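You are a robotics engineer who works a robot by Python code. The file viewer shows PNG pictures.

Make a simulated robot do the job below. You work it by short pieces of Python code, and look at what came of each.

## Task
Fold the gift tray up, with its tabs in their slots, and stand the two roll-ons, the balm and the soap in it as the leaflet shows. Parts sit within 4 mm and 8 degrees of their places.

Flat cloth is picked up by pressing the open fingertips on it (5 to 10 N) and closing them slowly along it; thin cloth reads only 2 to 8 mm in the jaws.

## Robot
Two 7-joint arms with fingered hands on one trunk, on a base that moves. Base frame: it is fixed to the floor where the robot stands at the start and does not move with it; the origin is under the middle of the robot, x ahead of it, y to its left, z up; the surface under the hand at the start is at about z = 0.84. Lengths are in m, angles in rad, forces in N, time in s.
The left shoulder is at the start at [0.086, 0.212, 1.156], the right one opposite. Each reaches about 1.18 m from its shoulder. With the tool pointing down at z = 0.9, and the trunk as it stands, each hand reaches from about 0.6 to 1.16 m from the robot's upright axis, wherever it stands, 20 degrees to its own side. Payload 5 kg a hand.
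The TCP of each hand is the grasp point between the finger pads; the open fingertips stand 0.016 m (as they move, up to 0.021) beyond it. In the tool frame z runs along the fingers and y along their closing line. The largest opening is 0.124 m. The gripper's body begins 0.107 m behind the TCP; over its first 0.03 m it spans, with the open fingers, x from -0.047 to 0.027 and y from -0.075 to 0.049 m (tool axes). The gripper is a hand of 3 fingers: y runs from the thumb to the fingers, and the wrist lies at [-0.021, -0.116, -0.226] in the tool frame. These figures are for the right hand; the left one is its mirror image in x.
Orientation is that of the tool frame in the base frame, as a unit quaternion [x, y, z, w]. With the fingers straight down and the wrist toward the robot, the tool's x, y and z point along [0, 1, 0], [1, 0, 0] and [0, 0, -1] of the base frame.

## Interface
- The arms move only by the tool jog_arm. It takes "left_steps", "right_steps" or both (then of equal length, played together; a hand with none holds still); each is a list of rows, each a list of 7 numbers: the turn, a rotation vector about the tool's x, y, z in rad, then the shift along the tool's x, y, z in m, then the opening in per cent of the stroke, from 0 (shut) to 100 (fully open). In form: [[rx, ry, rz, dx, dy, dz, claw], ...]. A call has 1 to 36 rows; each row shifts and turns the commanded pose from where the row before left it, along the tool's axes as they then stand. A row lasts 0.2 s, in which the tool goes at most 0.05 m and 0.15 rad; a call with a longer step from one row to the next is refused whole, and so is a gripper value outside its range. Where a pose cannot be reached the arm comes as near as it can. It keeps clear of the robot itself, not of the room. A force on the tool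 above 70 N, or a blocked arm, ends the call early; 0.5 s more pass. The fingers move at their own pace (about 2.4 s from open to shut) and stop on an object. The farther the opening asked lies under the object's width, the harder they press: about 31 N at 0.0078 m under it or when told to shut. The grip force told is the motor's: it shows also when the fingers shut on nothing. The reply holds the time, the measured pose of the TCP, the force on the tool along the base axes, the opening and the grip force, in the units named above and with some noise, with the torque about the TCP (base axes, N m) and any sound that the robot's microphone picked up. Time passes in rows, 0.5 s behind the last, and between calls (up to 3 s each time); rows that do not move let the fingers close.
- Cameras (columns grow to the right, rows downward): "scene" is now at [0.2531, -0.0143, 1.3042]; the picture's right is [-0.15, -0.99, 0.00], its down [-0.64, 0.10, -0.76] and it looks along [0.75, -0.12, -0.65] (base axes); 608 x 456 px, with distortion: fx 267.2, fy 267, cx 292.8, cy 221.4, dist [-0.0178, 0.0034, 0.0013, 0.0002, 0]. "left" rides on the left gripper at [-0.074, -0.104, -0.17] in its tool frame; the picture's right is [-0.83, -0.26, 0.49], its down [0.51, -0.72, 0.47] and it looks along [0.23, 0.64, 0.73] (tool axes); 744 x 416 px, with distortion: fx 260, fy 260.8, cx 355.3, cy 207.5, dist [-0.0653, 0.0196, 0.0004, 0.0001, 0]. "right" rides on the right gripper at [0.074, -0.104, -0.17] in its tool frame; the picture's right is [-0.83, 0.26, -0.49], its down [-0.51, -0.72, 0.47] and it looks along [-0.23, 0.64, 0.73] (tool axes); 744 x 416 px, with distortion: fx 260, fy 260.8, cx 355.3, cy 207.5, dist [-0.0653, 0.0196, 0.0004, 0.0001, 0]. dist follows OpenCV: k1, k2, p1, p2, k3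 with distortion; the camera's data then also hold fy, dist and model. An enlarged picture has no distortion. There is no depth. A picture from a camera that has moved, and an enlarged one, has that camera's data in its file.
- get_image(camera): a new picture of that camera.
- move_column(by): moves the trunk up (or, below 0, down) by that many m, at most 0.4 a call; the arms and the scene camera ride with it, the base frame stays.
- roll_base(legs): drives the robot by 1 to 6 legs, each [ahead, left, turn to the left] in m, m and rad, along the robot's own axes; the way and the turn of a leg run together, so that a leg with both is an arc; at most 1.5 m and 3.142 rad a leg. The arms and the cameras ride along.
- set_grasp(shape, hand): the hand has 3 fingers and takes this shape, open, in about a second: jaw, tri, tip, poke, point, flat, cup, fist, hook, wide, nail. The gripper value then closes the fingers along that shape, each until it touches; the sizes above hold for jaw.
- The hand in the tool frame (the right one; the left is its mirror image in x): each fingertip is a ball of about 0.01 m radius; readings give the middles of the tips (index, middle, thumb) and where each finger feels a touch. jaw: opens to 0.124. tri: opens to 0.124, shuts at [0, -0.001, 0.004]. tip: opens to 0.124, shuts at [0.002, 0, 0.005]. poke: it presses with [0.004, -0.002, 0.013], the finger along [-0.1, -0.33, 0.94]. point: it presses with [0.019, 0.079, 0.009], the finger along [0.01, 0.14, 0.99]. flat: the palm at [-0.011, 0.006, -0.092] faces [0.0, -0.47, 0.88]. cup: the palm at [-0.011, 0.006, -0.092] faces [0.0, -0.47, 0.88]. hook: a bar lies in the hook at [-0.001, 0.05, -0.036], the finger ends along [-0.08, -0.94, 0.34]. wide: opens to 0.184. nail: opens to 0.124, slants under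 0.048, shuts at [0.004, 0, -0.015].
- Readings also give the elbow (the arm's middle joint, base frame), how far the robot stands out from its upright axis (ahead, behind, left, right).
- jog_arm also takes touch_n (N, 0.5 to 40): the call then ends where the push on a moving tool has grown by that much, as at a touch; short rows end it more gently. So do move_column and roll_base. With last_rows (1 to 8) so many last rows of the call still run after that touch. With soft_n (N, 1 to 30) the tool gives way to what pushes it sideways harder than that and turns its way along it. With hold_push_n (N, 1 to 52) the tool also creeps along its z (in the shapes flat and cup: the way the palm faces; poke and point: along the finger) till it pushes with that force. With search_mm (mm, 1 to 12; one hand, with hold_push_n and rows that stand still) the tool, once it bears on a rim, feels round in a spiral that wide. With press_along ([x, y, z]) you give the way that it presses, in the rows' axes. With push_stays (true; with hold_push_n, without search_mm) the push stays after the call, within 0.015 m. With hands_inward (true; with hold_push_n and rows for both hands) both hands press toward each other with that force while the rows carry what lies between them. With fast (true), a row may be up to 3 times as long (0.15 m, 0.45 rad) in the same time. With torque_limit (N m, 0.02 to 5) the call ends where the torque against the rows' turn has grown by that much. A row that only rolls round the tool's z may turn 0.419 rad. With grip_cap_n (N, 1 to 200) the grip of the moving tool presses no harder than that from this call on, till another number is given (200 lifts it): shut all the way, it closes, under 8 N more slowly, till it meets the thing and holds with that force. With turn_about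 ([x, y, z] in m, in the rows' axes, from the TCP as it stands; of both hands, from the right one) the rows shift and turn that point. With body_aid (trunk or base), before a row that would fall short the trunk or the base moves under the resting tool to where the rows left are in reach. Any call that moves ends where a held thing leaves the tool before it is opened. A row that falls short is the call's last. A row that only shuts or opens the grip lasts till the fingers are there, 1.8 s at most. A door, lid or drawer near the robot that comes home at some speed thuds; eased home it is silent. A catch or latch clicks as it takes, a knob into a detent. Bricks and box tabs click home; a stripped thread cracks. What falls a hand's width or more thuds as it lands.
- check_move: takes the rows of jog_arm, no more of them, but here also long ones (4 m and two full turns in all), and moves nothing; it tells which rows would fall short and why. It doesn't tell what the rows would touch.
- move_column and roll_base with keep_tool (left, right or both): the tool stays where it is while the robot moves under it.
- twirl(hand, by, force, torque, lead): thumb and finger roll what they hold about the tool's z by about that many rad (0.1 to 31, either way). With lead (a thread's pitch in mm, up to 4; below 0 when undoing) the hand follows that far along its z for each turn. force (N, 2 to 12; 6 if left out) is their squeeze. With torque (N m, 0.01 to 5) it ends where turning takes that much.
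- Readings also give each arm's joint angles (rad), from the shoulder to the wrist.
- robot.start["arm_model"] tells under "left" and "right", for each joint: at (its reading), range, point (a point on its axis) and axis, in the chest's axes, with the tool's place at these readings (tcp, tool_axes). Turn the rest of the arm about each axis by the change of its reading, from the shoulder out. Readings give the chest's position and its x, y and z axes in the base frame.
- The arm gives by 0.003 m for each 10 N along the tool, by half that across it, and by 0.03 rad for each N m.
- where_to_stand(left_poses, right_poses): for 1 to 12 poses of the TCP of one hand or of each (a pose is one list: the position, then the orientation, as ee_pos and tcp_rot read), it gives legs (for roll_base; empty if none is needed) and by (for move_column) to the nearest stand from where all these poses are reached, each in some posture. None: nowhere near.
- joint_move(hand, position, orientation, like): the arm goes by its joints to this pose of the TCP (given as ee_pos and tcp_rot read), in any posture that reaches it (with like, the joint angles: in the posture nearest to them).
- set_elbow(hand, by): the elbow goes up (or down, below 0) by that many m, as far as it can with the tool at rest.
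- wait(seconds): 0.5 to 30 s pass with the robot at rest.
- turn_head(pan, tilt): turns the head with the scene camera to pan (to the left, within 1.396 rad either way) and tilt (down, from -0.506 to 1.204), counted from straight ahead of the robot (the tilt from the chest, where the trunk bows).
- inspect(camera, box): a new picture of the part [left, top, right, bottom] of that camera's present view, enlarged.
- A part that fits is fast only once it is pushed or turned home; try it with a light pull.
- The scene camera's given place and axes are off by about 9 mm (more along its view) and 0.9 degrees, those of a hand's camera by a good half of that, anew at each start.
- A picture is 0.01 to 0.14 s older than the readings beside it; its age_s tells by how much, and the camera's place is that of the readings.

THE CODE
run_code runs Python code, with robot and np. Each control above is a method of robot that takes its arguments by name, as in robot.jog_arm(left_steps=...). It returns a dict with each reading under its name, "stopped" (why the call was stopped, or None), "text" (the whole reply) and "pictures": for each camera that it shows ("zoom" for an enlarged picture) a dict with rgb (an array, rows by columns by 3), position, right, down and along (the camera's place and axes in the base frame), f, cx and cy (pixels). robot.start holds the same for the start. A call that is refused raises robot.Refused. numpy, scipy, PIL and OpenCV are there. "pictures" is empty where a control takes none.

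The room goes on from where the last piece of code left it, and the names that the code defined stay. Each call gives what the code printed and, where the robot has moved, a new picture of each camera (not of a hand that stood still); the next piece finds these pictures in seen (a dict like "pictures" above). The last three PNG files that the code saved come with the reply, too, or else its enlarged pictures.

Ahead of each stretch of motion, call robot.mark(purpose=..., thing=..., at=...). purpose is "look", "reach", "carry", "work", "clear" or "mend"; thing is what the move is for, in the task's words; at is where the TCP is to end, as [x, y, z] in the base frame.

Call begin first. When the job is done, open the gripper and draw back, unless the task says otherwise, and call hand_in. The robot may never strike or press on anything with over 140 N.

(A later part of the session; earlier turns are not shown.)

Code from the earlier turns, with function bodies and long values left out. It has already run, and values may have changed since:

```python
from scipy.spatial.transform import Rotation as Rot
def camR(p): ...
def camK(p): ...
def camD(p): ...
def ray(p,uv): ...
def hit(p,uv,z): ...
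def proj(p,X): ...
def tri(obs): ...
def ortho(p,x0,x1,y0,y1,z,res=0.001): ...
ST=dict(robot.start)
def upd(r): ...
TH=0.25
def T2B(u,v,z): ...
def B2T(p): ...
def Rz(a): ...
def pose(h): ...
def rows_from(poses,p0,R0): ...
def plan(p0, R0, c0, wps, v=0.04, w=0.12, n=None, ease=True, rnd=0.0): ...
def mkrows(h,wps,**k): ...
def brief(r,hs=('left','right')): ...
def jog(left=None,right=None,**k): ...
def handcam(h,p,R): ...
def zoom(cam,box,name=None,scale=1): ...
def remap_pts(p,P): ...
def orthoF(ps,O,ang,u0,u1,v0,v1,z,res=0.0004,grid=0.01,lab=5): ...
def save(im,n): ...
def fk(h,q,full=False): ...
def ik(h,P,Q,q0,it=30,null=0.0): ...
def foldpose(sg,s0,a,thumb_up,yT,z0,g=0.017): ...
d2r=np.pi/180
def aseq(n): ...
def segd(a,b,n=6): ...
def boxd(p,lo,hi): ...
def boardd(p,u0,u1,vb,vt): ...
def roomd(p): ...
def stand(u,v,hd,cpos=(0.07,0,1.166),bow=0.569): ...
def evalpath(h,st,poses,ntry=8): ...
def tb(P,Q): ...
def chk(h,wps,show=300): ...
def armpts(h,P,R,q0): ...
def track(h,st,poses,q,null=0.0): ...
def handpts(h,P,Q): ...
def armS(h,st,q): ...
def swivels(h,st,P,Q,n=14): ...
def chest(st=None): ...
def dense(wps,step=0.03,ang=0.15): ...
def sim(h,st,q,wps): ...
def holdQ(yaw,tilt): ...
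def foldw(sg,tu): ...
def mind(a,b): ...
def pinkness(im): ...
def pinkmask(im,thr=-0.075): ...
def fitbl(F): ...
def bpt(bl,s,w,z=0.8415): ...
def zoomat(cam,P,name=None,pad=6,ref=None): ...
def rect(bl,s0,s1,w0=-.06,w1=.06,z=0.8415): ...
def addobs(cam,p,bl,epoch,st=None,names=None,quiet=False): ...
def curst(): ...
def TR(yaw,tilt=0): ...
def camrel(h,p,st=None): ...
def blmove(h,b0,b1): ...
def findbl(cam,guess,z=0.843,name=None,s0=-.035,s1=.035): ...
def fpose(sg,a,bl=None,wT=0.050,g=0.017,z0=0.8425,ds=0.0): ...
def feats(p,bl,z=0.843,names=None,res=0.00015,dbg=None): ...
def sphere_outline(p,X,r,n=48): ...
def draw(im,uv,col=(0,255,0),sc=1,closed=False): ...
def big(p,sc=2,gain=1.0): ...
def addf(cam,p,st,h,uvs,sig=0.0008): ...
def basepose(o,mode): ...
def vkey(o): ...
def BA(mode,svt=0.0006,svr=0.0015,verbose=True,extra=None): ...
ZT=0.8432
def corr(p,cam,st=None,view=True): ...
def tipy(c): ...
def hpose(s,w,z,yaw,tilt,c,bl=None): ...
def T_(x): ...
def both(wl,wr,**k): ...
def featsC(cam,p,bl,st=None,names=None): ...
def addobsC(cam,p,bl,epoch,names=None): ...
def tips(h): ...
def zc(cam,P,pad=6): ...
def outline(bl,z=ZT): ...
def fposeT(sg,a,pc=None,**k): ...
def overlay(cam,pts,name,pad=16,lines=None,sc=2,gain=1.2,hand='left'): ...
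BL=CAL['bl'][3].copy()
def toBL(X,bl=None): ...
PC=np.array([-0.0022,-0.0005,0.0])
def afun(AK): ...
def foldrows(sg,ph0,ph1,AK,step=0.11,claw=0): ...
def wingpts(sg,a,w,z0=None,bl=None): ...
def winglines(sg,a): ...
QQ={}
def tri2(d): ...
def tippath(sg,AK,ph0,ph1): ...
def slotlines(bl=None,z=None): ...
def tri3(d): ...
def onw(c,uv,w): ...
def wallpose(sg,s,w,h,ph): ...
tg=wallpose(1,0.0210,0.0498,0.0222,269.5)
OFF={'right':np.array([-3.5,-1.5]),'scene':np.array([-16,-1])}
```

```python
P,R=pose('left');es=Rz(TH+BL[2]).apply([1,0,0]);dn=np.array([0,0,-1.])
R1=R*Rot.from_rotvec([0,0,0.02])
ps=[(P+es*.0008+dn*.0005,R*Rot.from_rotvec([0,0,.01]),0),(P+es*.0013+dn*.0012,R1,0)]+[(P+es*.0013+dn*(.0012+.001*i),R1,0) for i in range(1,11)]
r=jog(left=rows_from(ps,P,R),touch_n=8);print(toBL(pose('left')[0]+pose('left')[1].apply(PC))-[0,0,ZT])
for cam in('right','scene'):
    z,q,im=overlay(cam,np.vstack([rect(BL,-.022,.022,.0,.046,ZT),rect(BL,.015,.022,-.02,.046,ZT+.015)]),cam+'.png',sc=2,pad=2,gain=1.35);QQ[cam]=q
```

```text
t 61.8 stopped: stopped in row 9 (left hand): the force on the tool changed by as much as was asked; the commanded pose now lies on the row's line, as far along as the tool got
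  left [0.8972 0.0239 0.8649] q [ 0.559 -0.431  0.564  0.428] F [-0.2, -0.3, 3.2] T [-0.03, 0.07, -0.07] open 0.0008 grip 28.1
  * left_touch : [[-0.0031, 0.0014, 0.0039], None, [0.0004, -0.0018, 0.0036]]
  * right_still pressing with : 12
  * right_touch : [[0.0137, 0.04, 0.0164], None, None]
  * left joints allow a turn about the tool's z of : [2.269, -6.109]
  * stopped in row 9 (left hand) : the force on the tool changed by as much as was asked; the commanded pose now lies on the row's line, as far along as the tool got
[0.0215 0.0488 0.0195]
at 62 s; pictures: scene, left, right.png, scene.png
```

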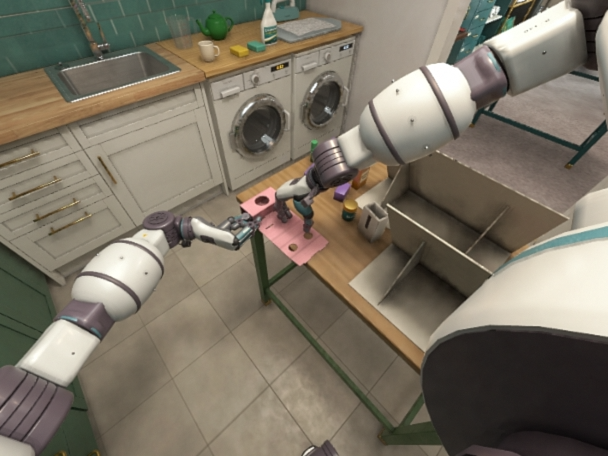

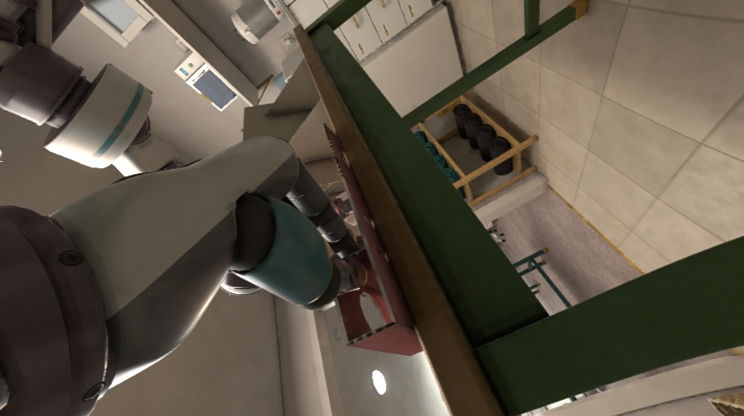

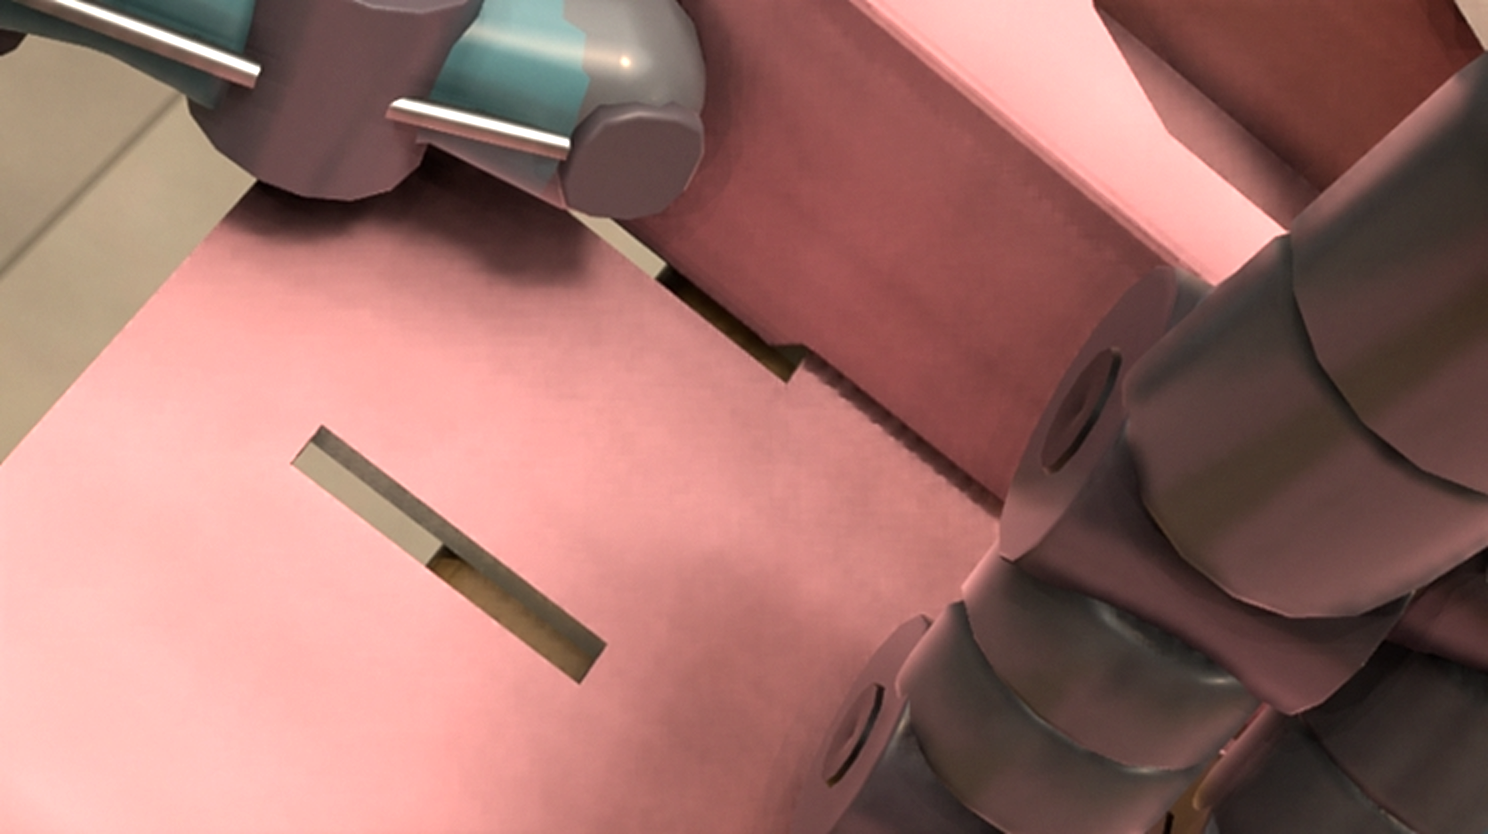

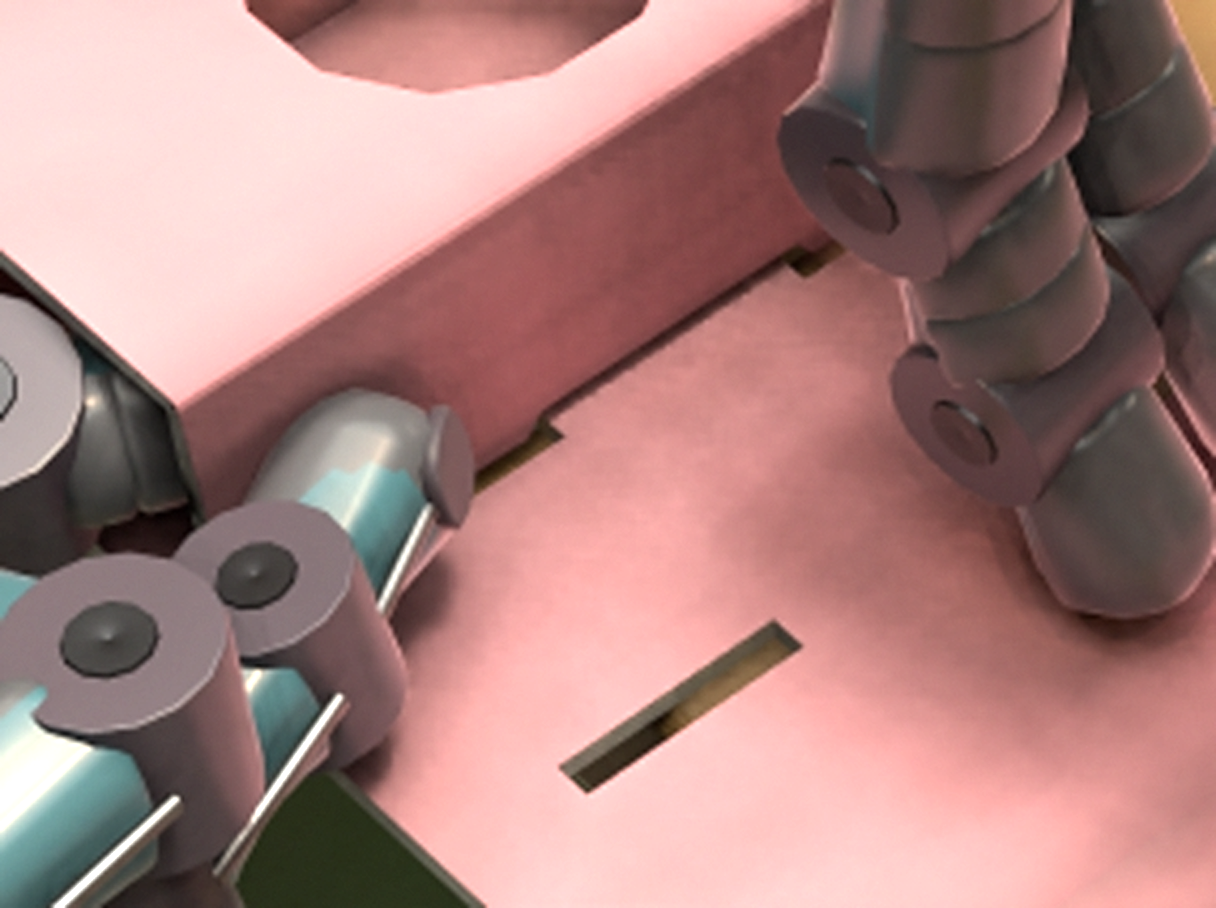

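```python
OFF={'right':np.array([606.,644])-(proj(QQ['right'],slotlines()[1][3])[0]+.5)*2+.5,'scene':np.array([-16,-1])};print(OFF)
print('tab tip',tri3({'right':(770,345),'scene':(537,433)}),onw('right',(770,345),.019),onw('scene',(537,433),.019))
print('tab root',tri3({'right':(804,343),'scene':(549,412)}),onw('scene',(549,412),.017))
print('far tab root',onw('scene',(795,246),-.017),'tip',onw('scene',(808,254),-.019))
print('F corner',onw('scene',(175,407),.06))
z,q,im=overlay('right',rect(BL,.012,.026,.008,.03,ZT),'a.png',sc=2,pad=0,gain=1.6)
z,q,im=overlay('left',rect(BL,.0,.04,.03,.06,ZT),'b.png',sc=2,pad=8,gain=2.5)
print(r['text'])
```

```text
{'right': array([-5.5676, -4.2771]), 'scene': array([-16,  -1])}
tab tip (array([0.0168, 0.0194, 0.0026]), array([0., 0.])) [ 0.023   0.019  -0.0044] [0.0175 0.019  0.0018]
tab root (array([0.0173, 0.0174, 0.0044]), array([0.0003, 0.0003])) [0.0179 0.017  0.0031]
far tab root [ 0.0196 -0.017   0.0018] tip [ 0.0201 -0.019  -0.0013]
F corner [0.0181 0.06   0.0367]
t: 61.8
left_ee_pos: [0.8972, 0.0239, 0.8649]
left_tcp_rot: [0.559, -0.431, 0.564, 0.428]
left_force: [-0.2, -0.3, 3.2]
left_wrist_torque: [-0.03, 0.07, -0.07]
left_opening: 0.0008
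left_grasp_force: 28.1
left_shape: tip
left_fingertips: [[-0.0044, 0.0074, 0.0051], [0.012, -0.0032, -0.0706], [-0.0005, -0.0092, 0.0032]]
left_touch: [[-0.0031, 0.0014, 0.0039], -, [0.0004, -0.0018, 0.0036]]
left_joint angles: [1.173, 0.171, -1.18, 1.014, -0.684, 1.314, -0.22]
left_elbow: [0.5923, 0.5062, 0.9992]
right_ee_pos: [0.8262, -0.0715, 0.8648]
right_tcp_rot: [0.551, 0.832, -0.058, -0.04]
right_force: [1.6, -0.6, 12.3]
right_still pressing with: 12
right_wrist_torque: [0.3, -0.39, -0.05]
right_opening: 0.0558
right_grasp_force: 0.0
right_shape: jaw
right_fingertips: [[0.0089, 0.0375, 0.0047], [-0.0151, 0.0378, 0.0053], [-0.0003, -0.0392, 0.0043]]
right_touch: [[0.0137, 0.04, 0.0164], -, -]
right_joint angles: [-0.723, 2.042, 0.424, 2.091, 0.812, -0.532, 1.119]
right_elbow: [0.5635, -0.3931, 1.3919]
left joints allow a turn about the tool's z of: [2.269, -6.109]
trunk travel left (down, up): [-0.499, 0.065]
robot x, y, heading: [0.2204, 0.197, 0.13]
stands out: [0.795, 0.26, 0.356, 0.727]
chest position: [0.2474, 0.2017, 1.3188]
chest axes: [[0.9338, 0.1202, -0.3369], [-0.1279, 0.9918, -0.0005], [0.334, 0.0436, 0.9416]]
head pan, tilt: [-0.6, 0.878]
stopped in row 9 (left hand): the force on the tool changed by as much as was asked; the commanded pose now lies on the row's line, as far along as the tool got
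at 62 s; pictures: a.png, b.png
```

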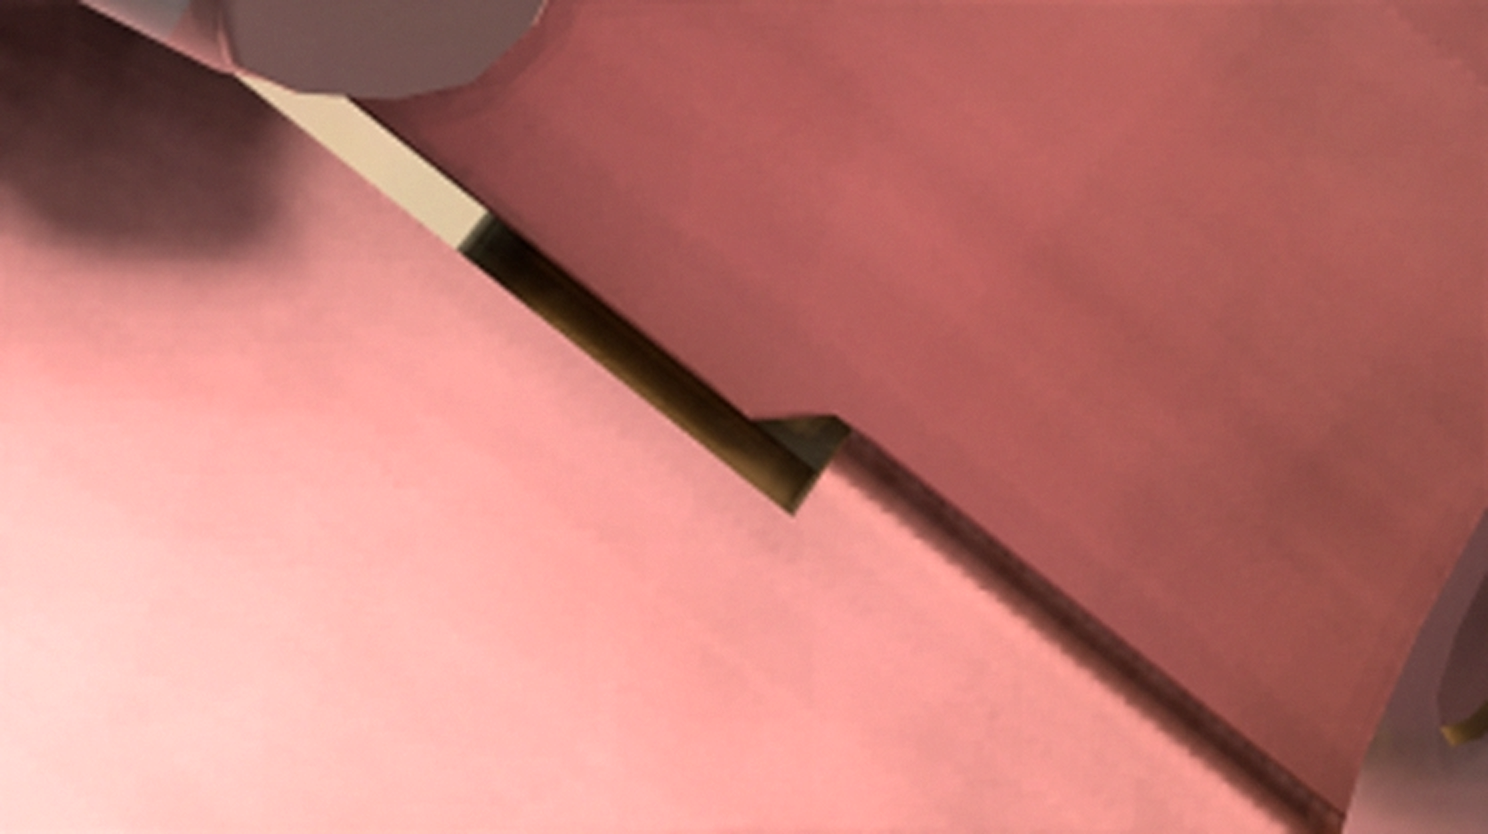

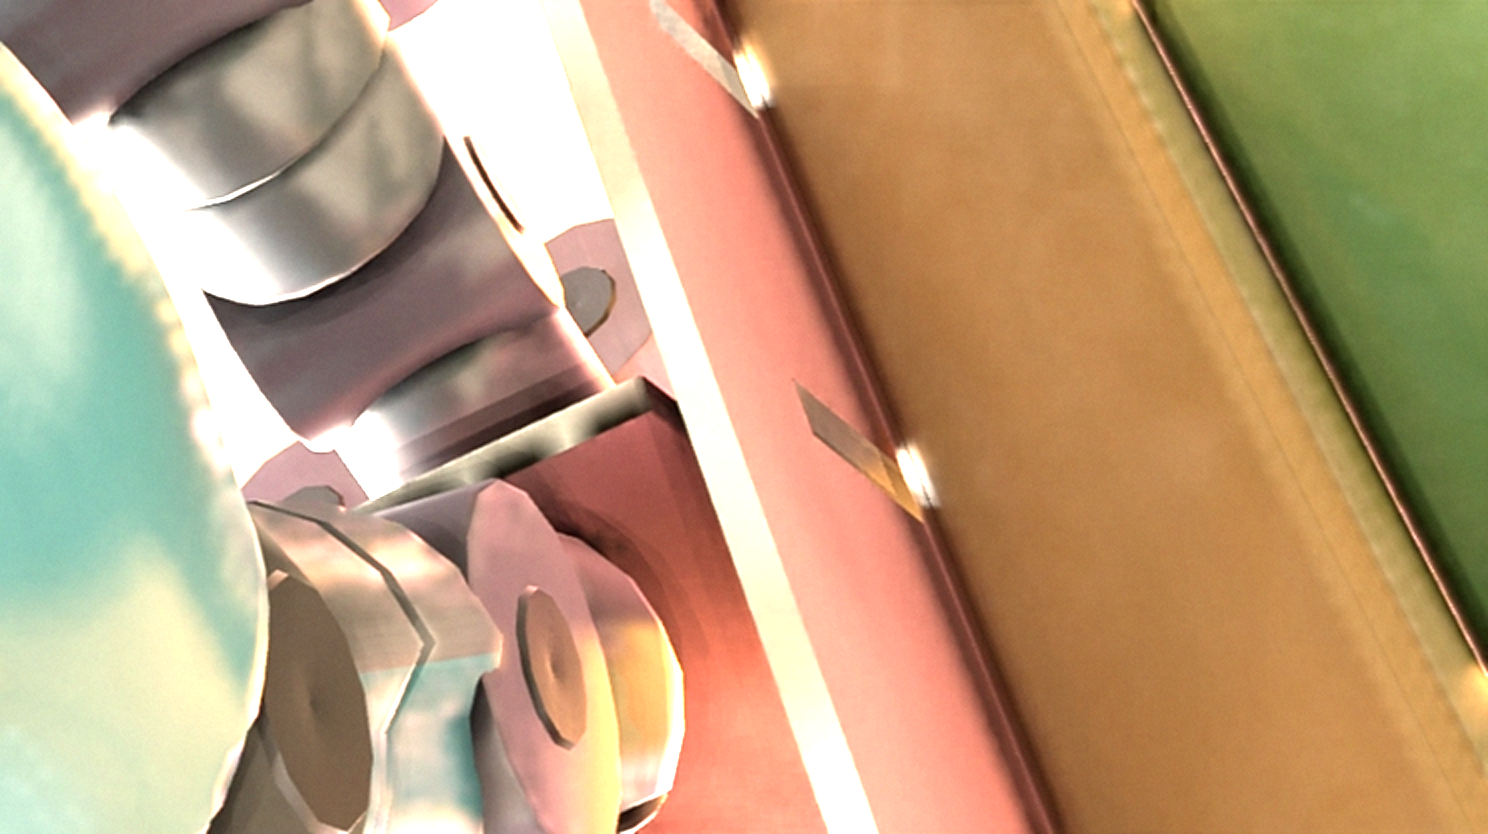

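```python
P,R=pose('left')
ps=[(P+dn*(.001*i),R,0) for i in range(1,10)]
r=jog(left=rows_from(ps,P,R),touch_n=14);print(toBL(pose('left')[0]+pose('left')[1].apply(PC))-[0,0,ZT])
for cam in('right','scene'):
    z,q,im=overlay(cam,np.vstack([rect(BL,-.022,.022,.0,.046,ZT),rect(BL,.015,.022,-.02,.046,ZT+.015)]),cam+'.png',sc=2,pad=2,gain=1.35);QQ[cam]=q
z,q,im=overlay('left',rect(BL,.0,.04,.03,.06,ZT),'b.png',sc=2,pad=8,gain=2.)
```

```text
t 64.3 stopped: stopped in row 9 (left hand): the force on the tool changed by as much as was asked; the commanded pose now lies on the row's line, as far along as the tool got
  left [0.8967 0.0238 0.8644] q [ 0.554 -0.431  0.567  0.432] F [-0.5, -1.7, 3.0] T [-0.01, 0.06, -0.04] open 0.0009 grip 28.1
  * left_touch : [[-0.0028, 0.0007, 0.0041], None, [0.0001, -0.0003, 0.0041]]
  * right_still pressing with : 12
  * right_touch : [[0.0139, 0.0389, 0.0162], None, None]
  * left joints allow a turn about the tool's z of : [2.269, -6.109]
  * stopped in row 9 (left hand) : the force on the tool changed by as much as was asked; the commanded pose now lies on the row's line, as far along as the tool got
[0.021  0.0488 0.019 ]
at 64 s; pictures: scene, right.png, scene.png, b.png
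```

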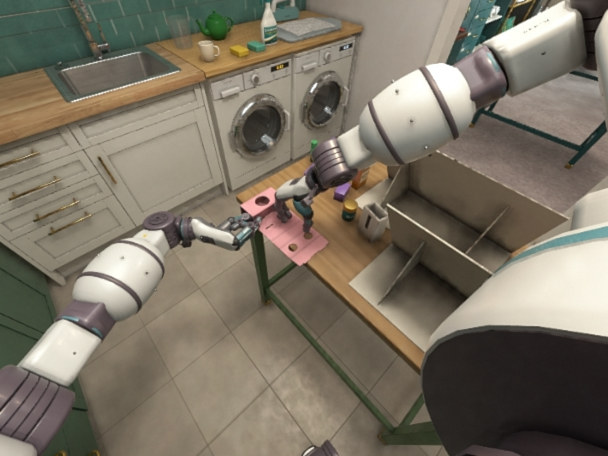

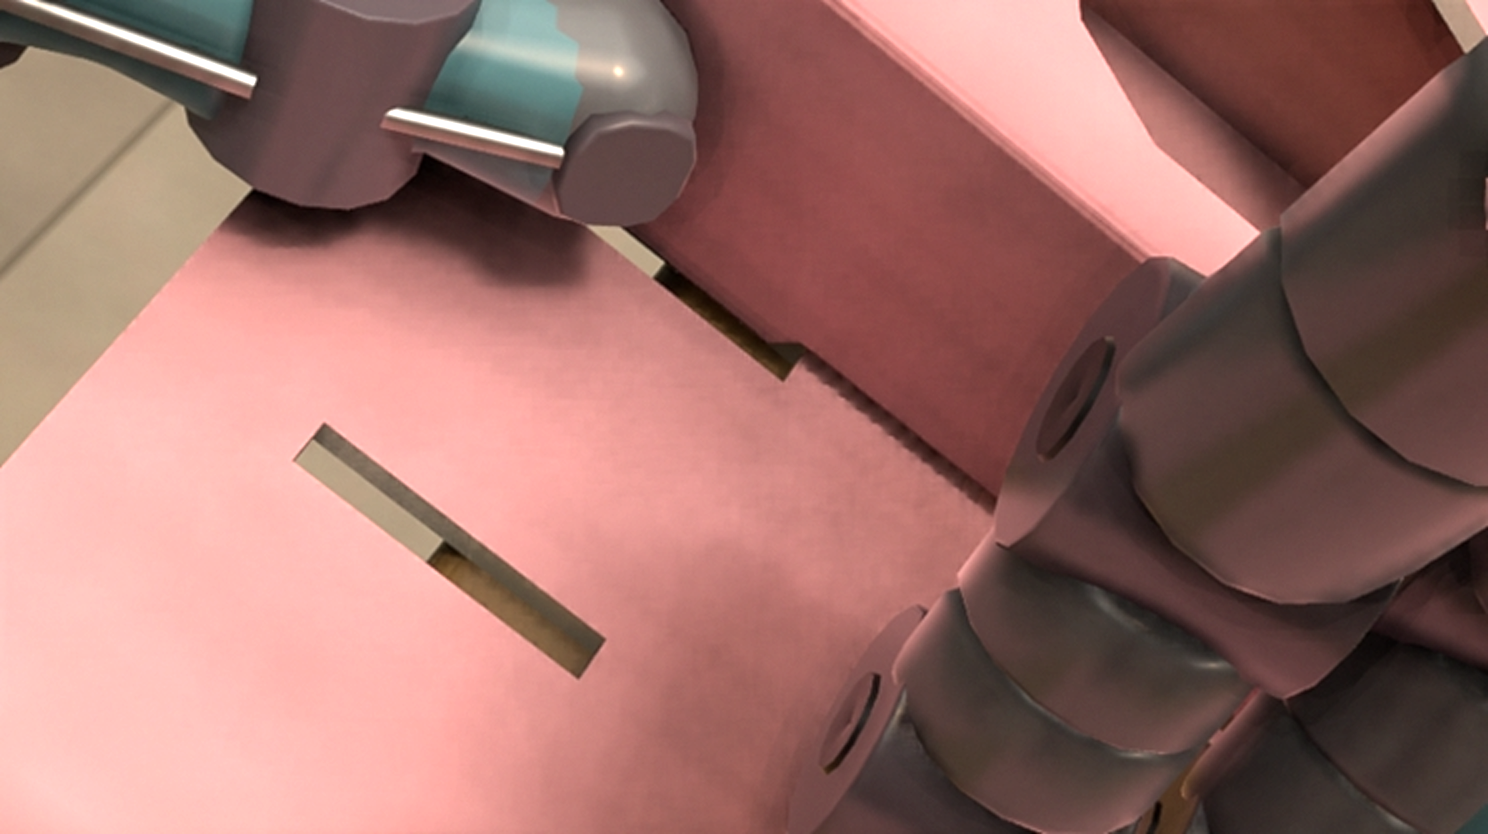

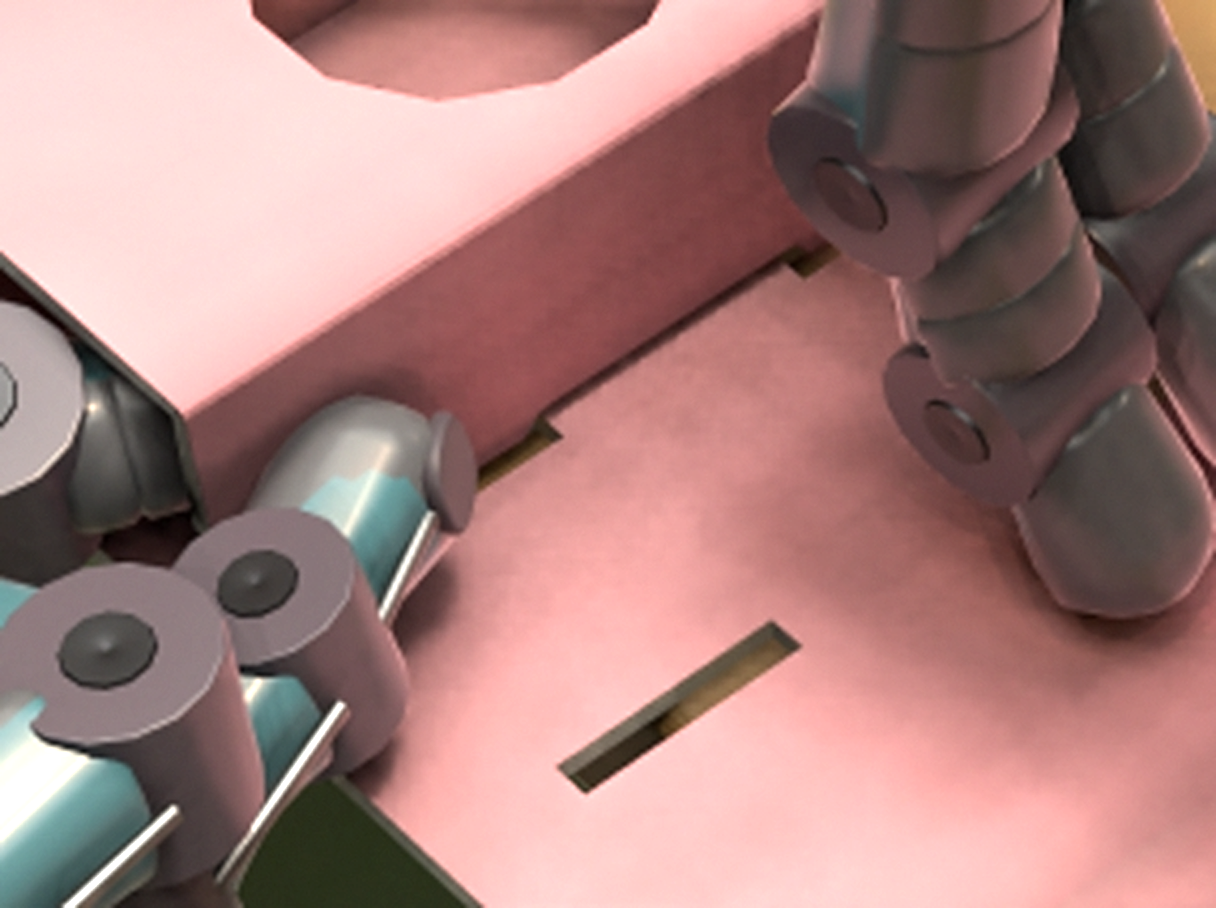

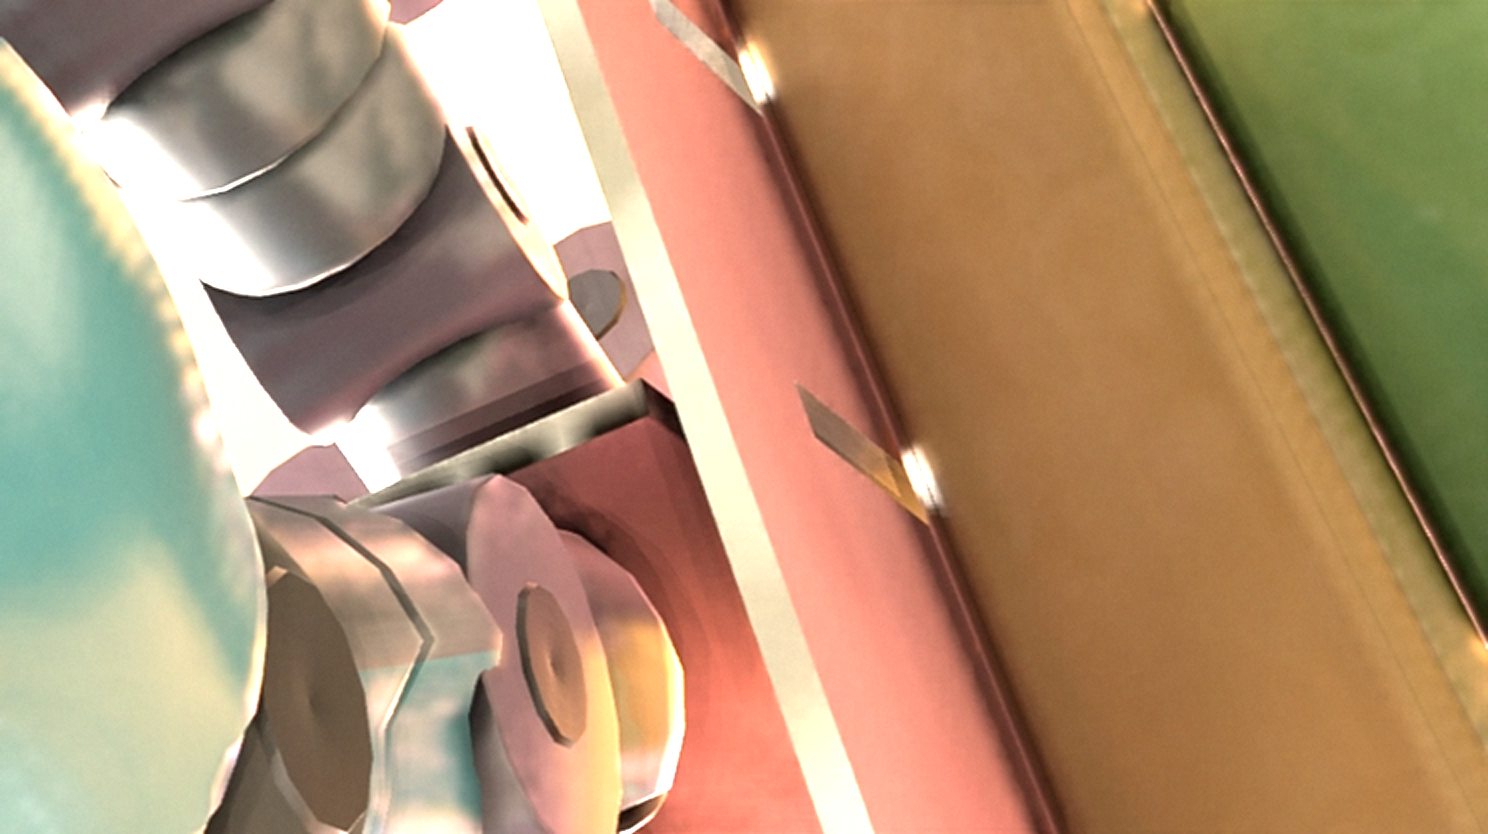

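```python
def onh(c,uv,h):
    q=QQ[c];o=toBL(q['position']);d=toBL(q['position']+ray(q,(np.array(uv)-OFF[c]+0.5)/2-0.5))-o;return o+d*(ZT+h-o[2])/d[2]-[0,0,ZT]
def p2x(c,X): return (proj(QQ[c],X)[0]+.5)*2-.5
OFF={'right':np.array([783.,380])-p2x('right',slotlines()[3][0]),'scene':np.array([562.,436])-p2x('scene',slotlines()[3][0])};print(OFF)
print('tab tip at h=0',onh('right',(765,343),0),onh('scene',(535,433),0),'far',onh('scene',(808,256),0))
print('F corner',onw('scene',(181,414),.06))
P,R=pose('left');R1=R*Rot.from_rotvec([0,0,-0.045])
ps=[(P-dn*.0015,R,0),(P-dn*.002-es*.0006,R1,0),(P-dn*.0015-es*.0006,R1,0)]+[(P-es*.0006+dn*(-.0005+.001*i),R1,0) for i in range(0,12)]
r=jog(left=rows_from(ps,P,R),touch_n=10);print(toBL(pose('left')[0]+pose('left')[1].apply(PC))-[0,0,ZT])
for cam in('right','scene'):
    z,q,im=overlay(cam,np.vstack([rect(BL,-.022,.022,.0,.046,ZT),rect(BL,.015,.022,-.02,.046,ZT+.015)]),cam+'.png',sc=2,pad=2,gain=1.35);QQ[cam]=q
z,q,im=overlay('left',rect(BL,.0,.04,.03,.06,ZT),'b.png',sc=2,pad=8,gain=2.)
```

```text
{'right': array([ -6.123 , -12.4205]), 'scene': array([-19.8844,  -0.0344])}
tab tip at h=0 [0.0185 0.0191 0.    ] [0.0186 0.0178 0.    ] far [ 0.0187 -0.0186  0.    ]
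F corner [0.0162 0.06   0.0374]
t 66.8 stopped: stopped in row 10 (left hand): the force on the tool changed by as much as was asked; the commanded pose now lies on the row's line, as far along as the tool got
  left [0.8957 0.0251 0.8656] q [ 0.566 -0.421  0.556  0.441] F [-0.6, -1.1, 3.0] T [-0.03, 0.07, -0.05] open 0.0002 grip 28.4
  * left_touch : [[-0.003, 0.0006, 0.0038], None, [0.0001, -0.001, 0.0032]]
  * right_still pressing with : 12
  * right_touch : [[0.0146, 0.0398, 0.0158], None, None]
  * left joints allow a turn about the tool's z of : [2.443, -6.109]
  * stopped in row 10 (left hand) : the force on the tool changed by as much as was asked; the commanded pose now lies on the row's line, as far along as the tool got
[0.0203 0.0504 0.0202]
at 67 s; pictures: scene, right.png, scene.png, b.png
```

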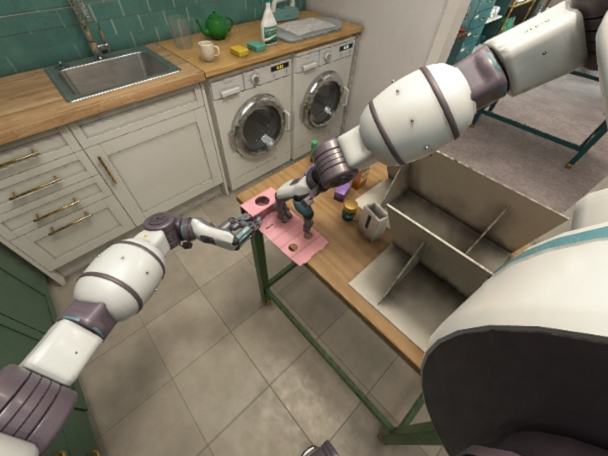

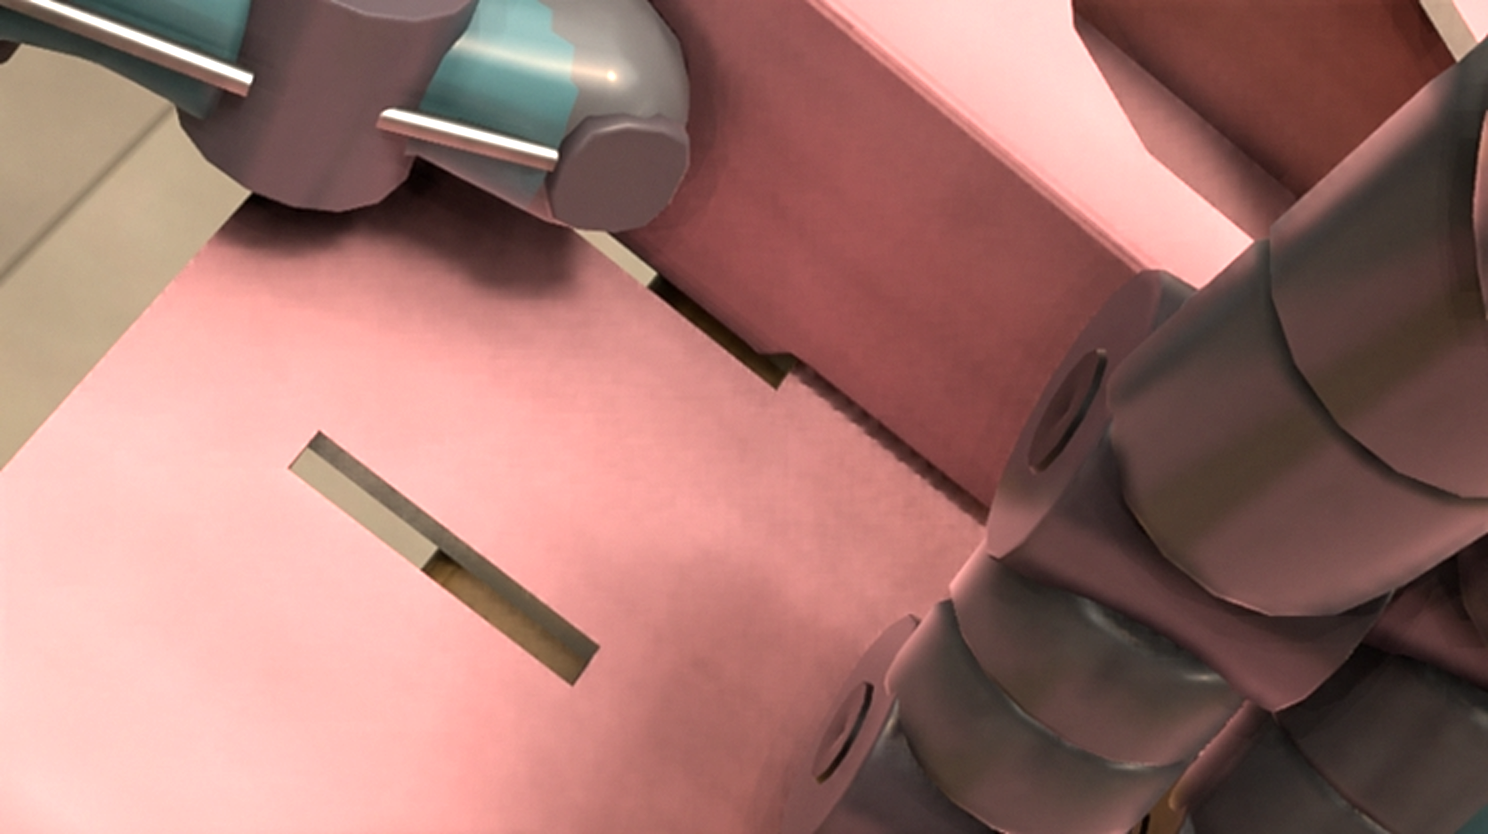

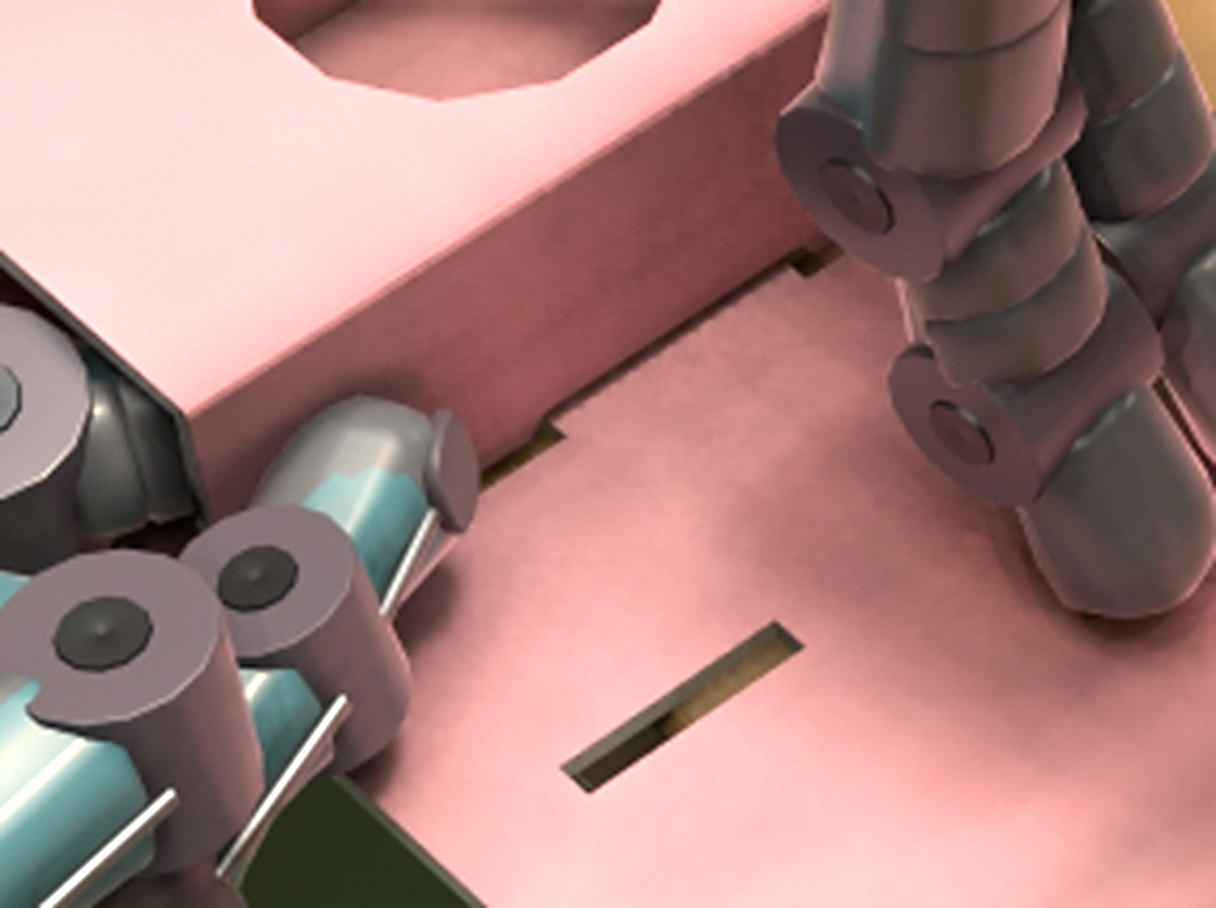

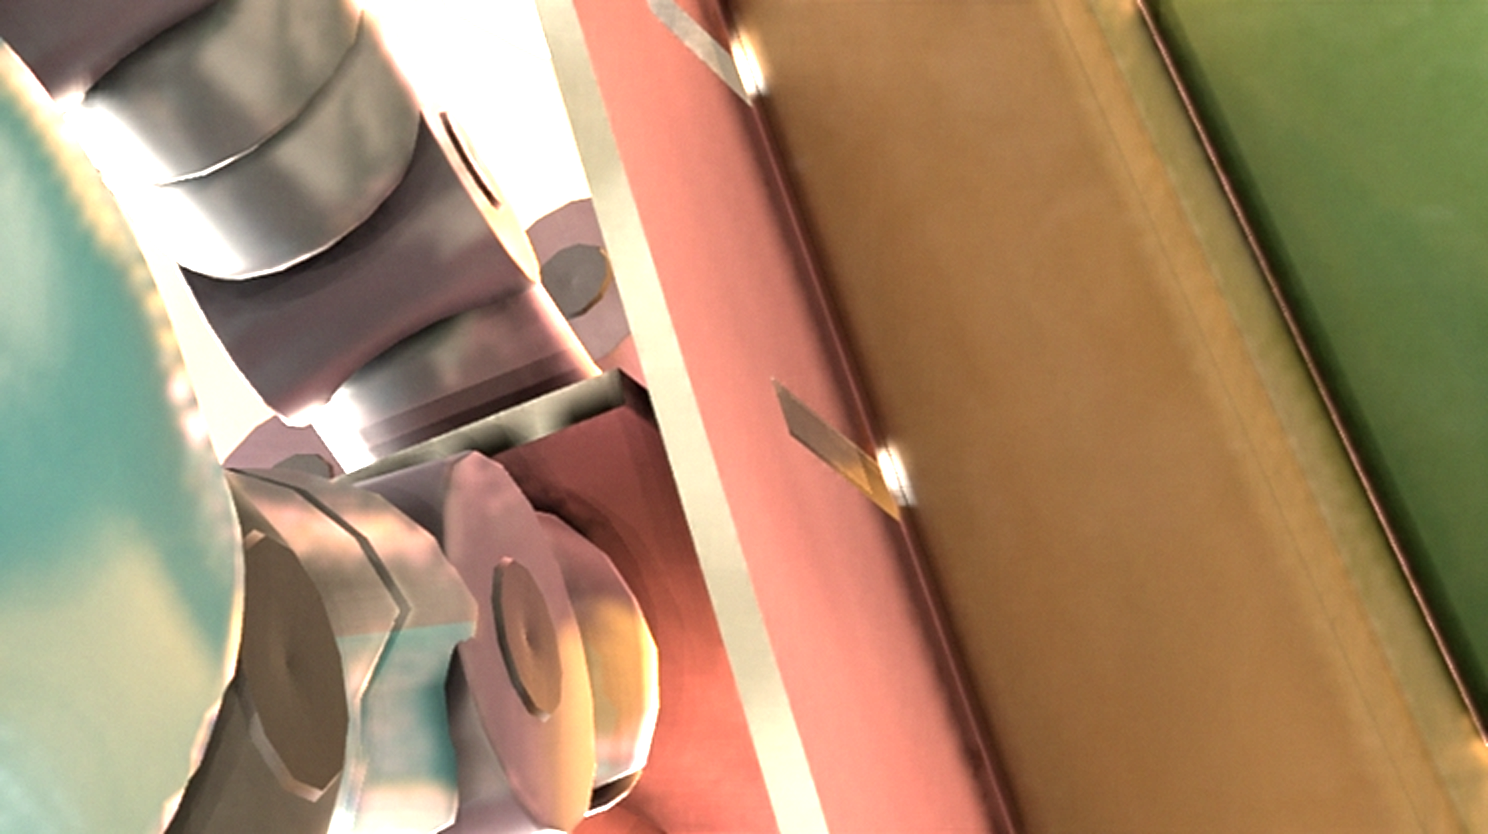

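```python
QQ['left']=q
a1=p2x('left',bpt(BL,.01645,.044,ZT-.003));a2=p2x('left',bpt(BL,.02115,.044,ZT-.003));print(a1,a2)
OFF['left']=(np.array([772,378.])-a1+np.array([791,432.])-a2)/2;print(OFF['left'])
print('base edge top/bottom',onw('left',(648,390),.06),onw('left',(690,380),.06))
print('wall corner outer, inner',onw('left',(620,370),.057),onw('left',(622,405),.057),'upper',onw('left',(352,468),.0595))
OFF['right']=np.array([777.,390])-p2x('right',slotlines()[3][0]);OFF['scene']=np.array([566.,436])-p2x('scene',slotlines()[3][0])
print('tab tip at h=0',onh('right',(758,353),0),onh('scene',(539,432),0))
print(ST['left_ee_pos'],camrel('left',z))
```

```text
[781.1328 361.426 ] [800.7603 418.9954]
[-9.4465 14.7893]
base edge top/bottom [0.0227 0.06   0.0001] [ 0.0235  0.06   -0.0028]
wall corner outer, inner [0.0184 0.057  0.0027] [0.0209 0.057  0.0033] upper [0.0169 0.0595 0.0224]
tab tip at h=0 [0.0184 0.0192 0.    ] [0.0187 0.0177 0.    ]
[0.8957, 0.0251, 0.8656] (array([-0.0755, -0.1033, -0.17  ]), array([0.2329, 0.6416, 0.7309]))
at 67 s; pictures: none, as the robot has not moved
```

```python
P,R=pose('left')
robot.mark(purpose='mend',thing='gift tray tabs into slots',at=(P-dn*.003).tolist())
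r=jog(left=rows_from([(P-dn*.002,R,0),(P-dn*.004,R,0)],P,R));print(toBL(pose('left')[0]+pose('left')[1].apply(PC))-[0,0,ZT])
def looktab():
    for cam in('right','scene'):
        z,q,im=overlay(cam,np.vstack([rect(BL,-.022,.022,.0,.046,ZT),rect(BL,.015,.022,-.02,.046,ZT+.015)]),cam+'.png',sc=2,pad=2,gain=1.35);QQ[cam]=q
    z,q,im=overlay('left',rect(BL,.0,.04,.03,.06,ZT),'b.png',sc=2,pad=8,gain=2.);QQ['left']=q
looktab()
```

```text
t 67.4 stopped: None
  left [0.8957 0.0258 0.8668] q [ 0.566 -0.421  0.555  0.441] F [-0.2, 0.2, -1.0] T [0.01, 0.04, -0.05] open 0.0002 grip 28.4
  * left_touch : [[-0.0023, 0.0016, 0.0044], None, [-0.0001, -0.0018, 0.0025]]
  * right_still pressing with : 12
  * right_touch : [[0.0142, 0.0387, 0.0164], None, None]
  * left joints allow a turn about the tool's z of : [2.443, -6.109]
[0.0205 0.0511 0.0214]
at 67 s; pictures: scene, left, right.png, scene.png, b.png
```

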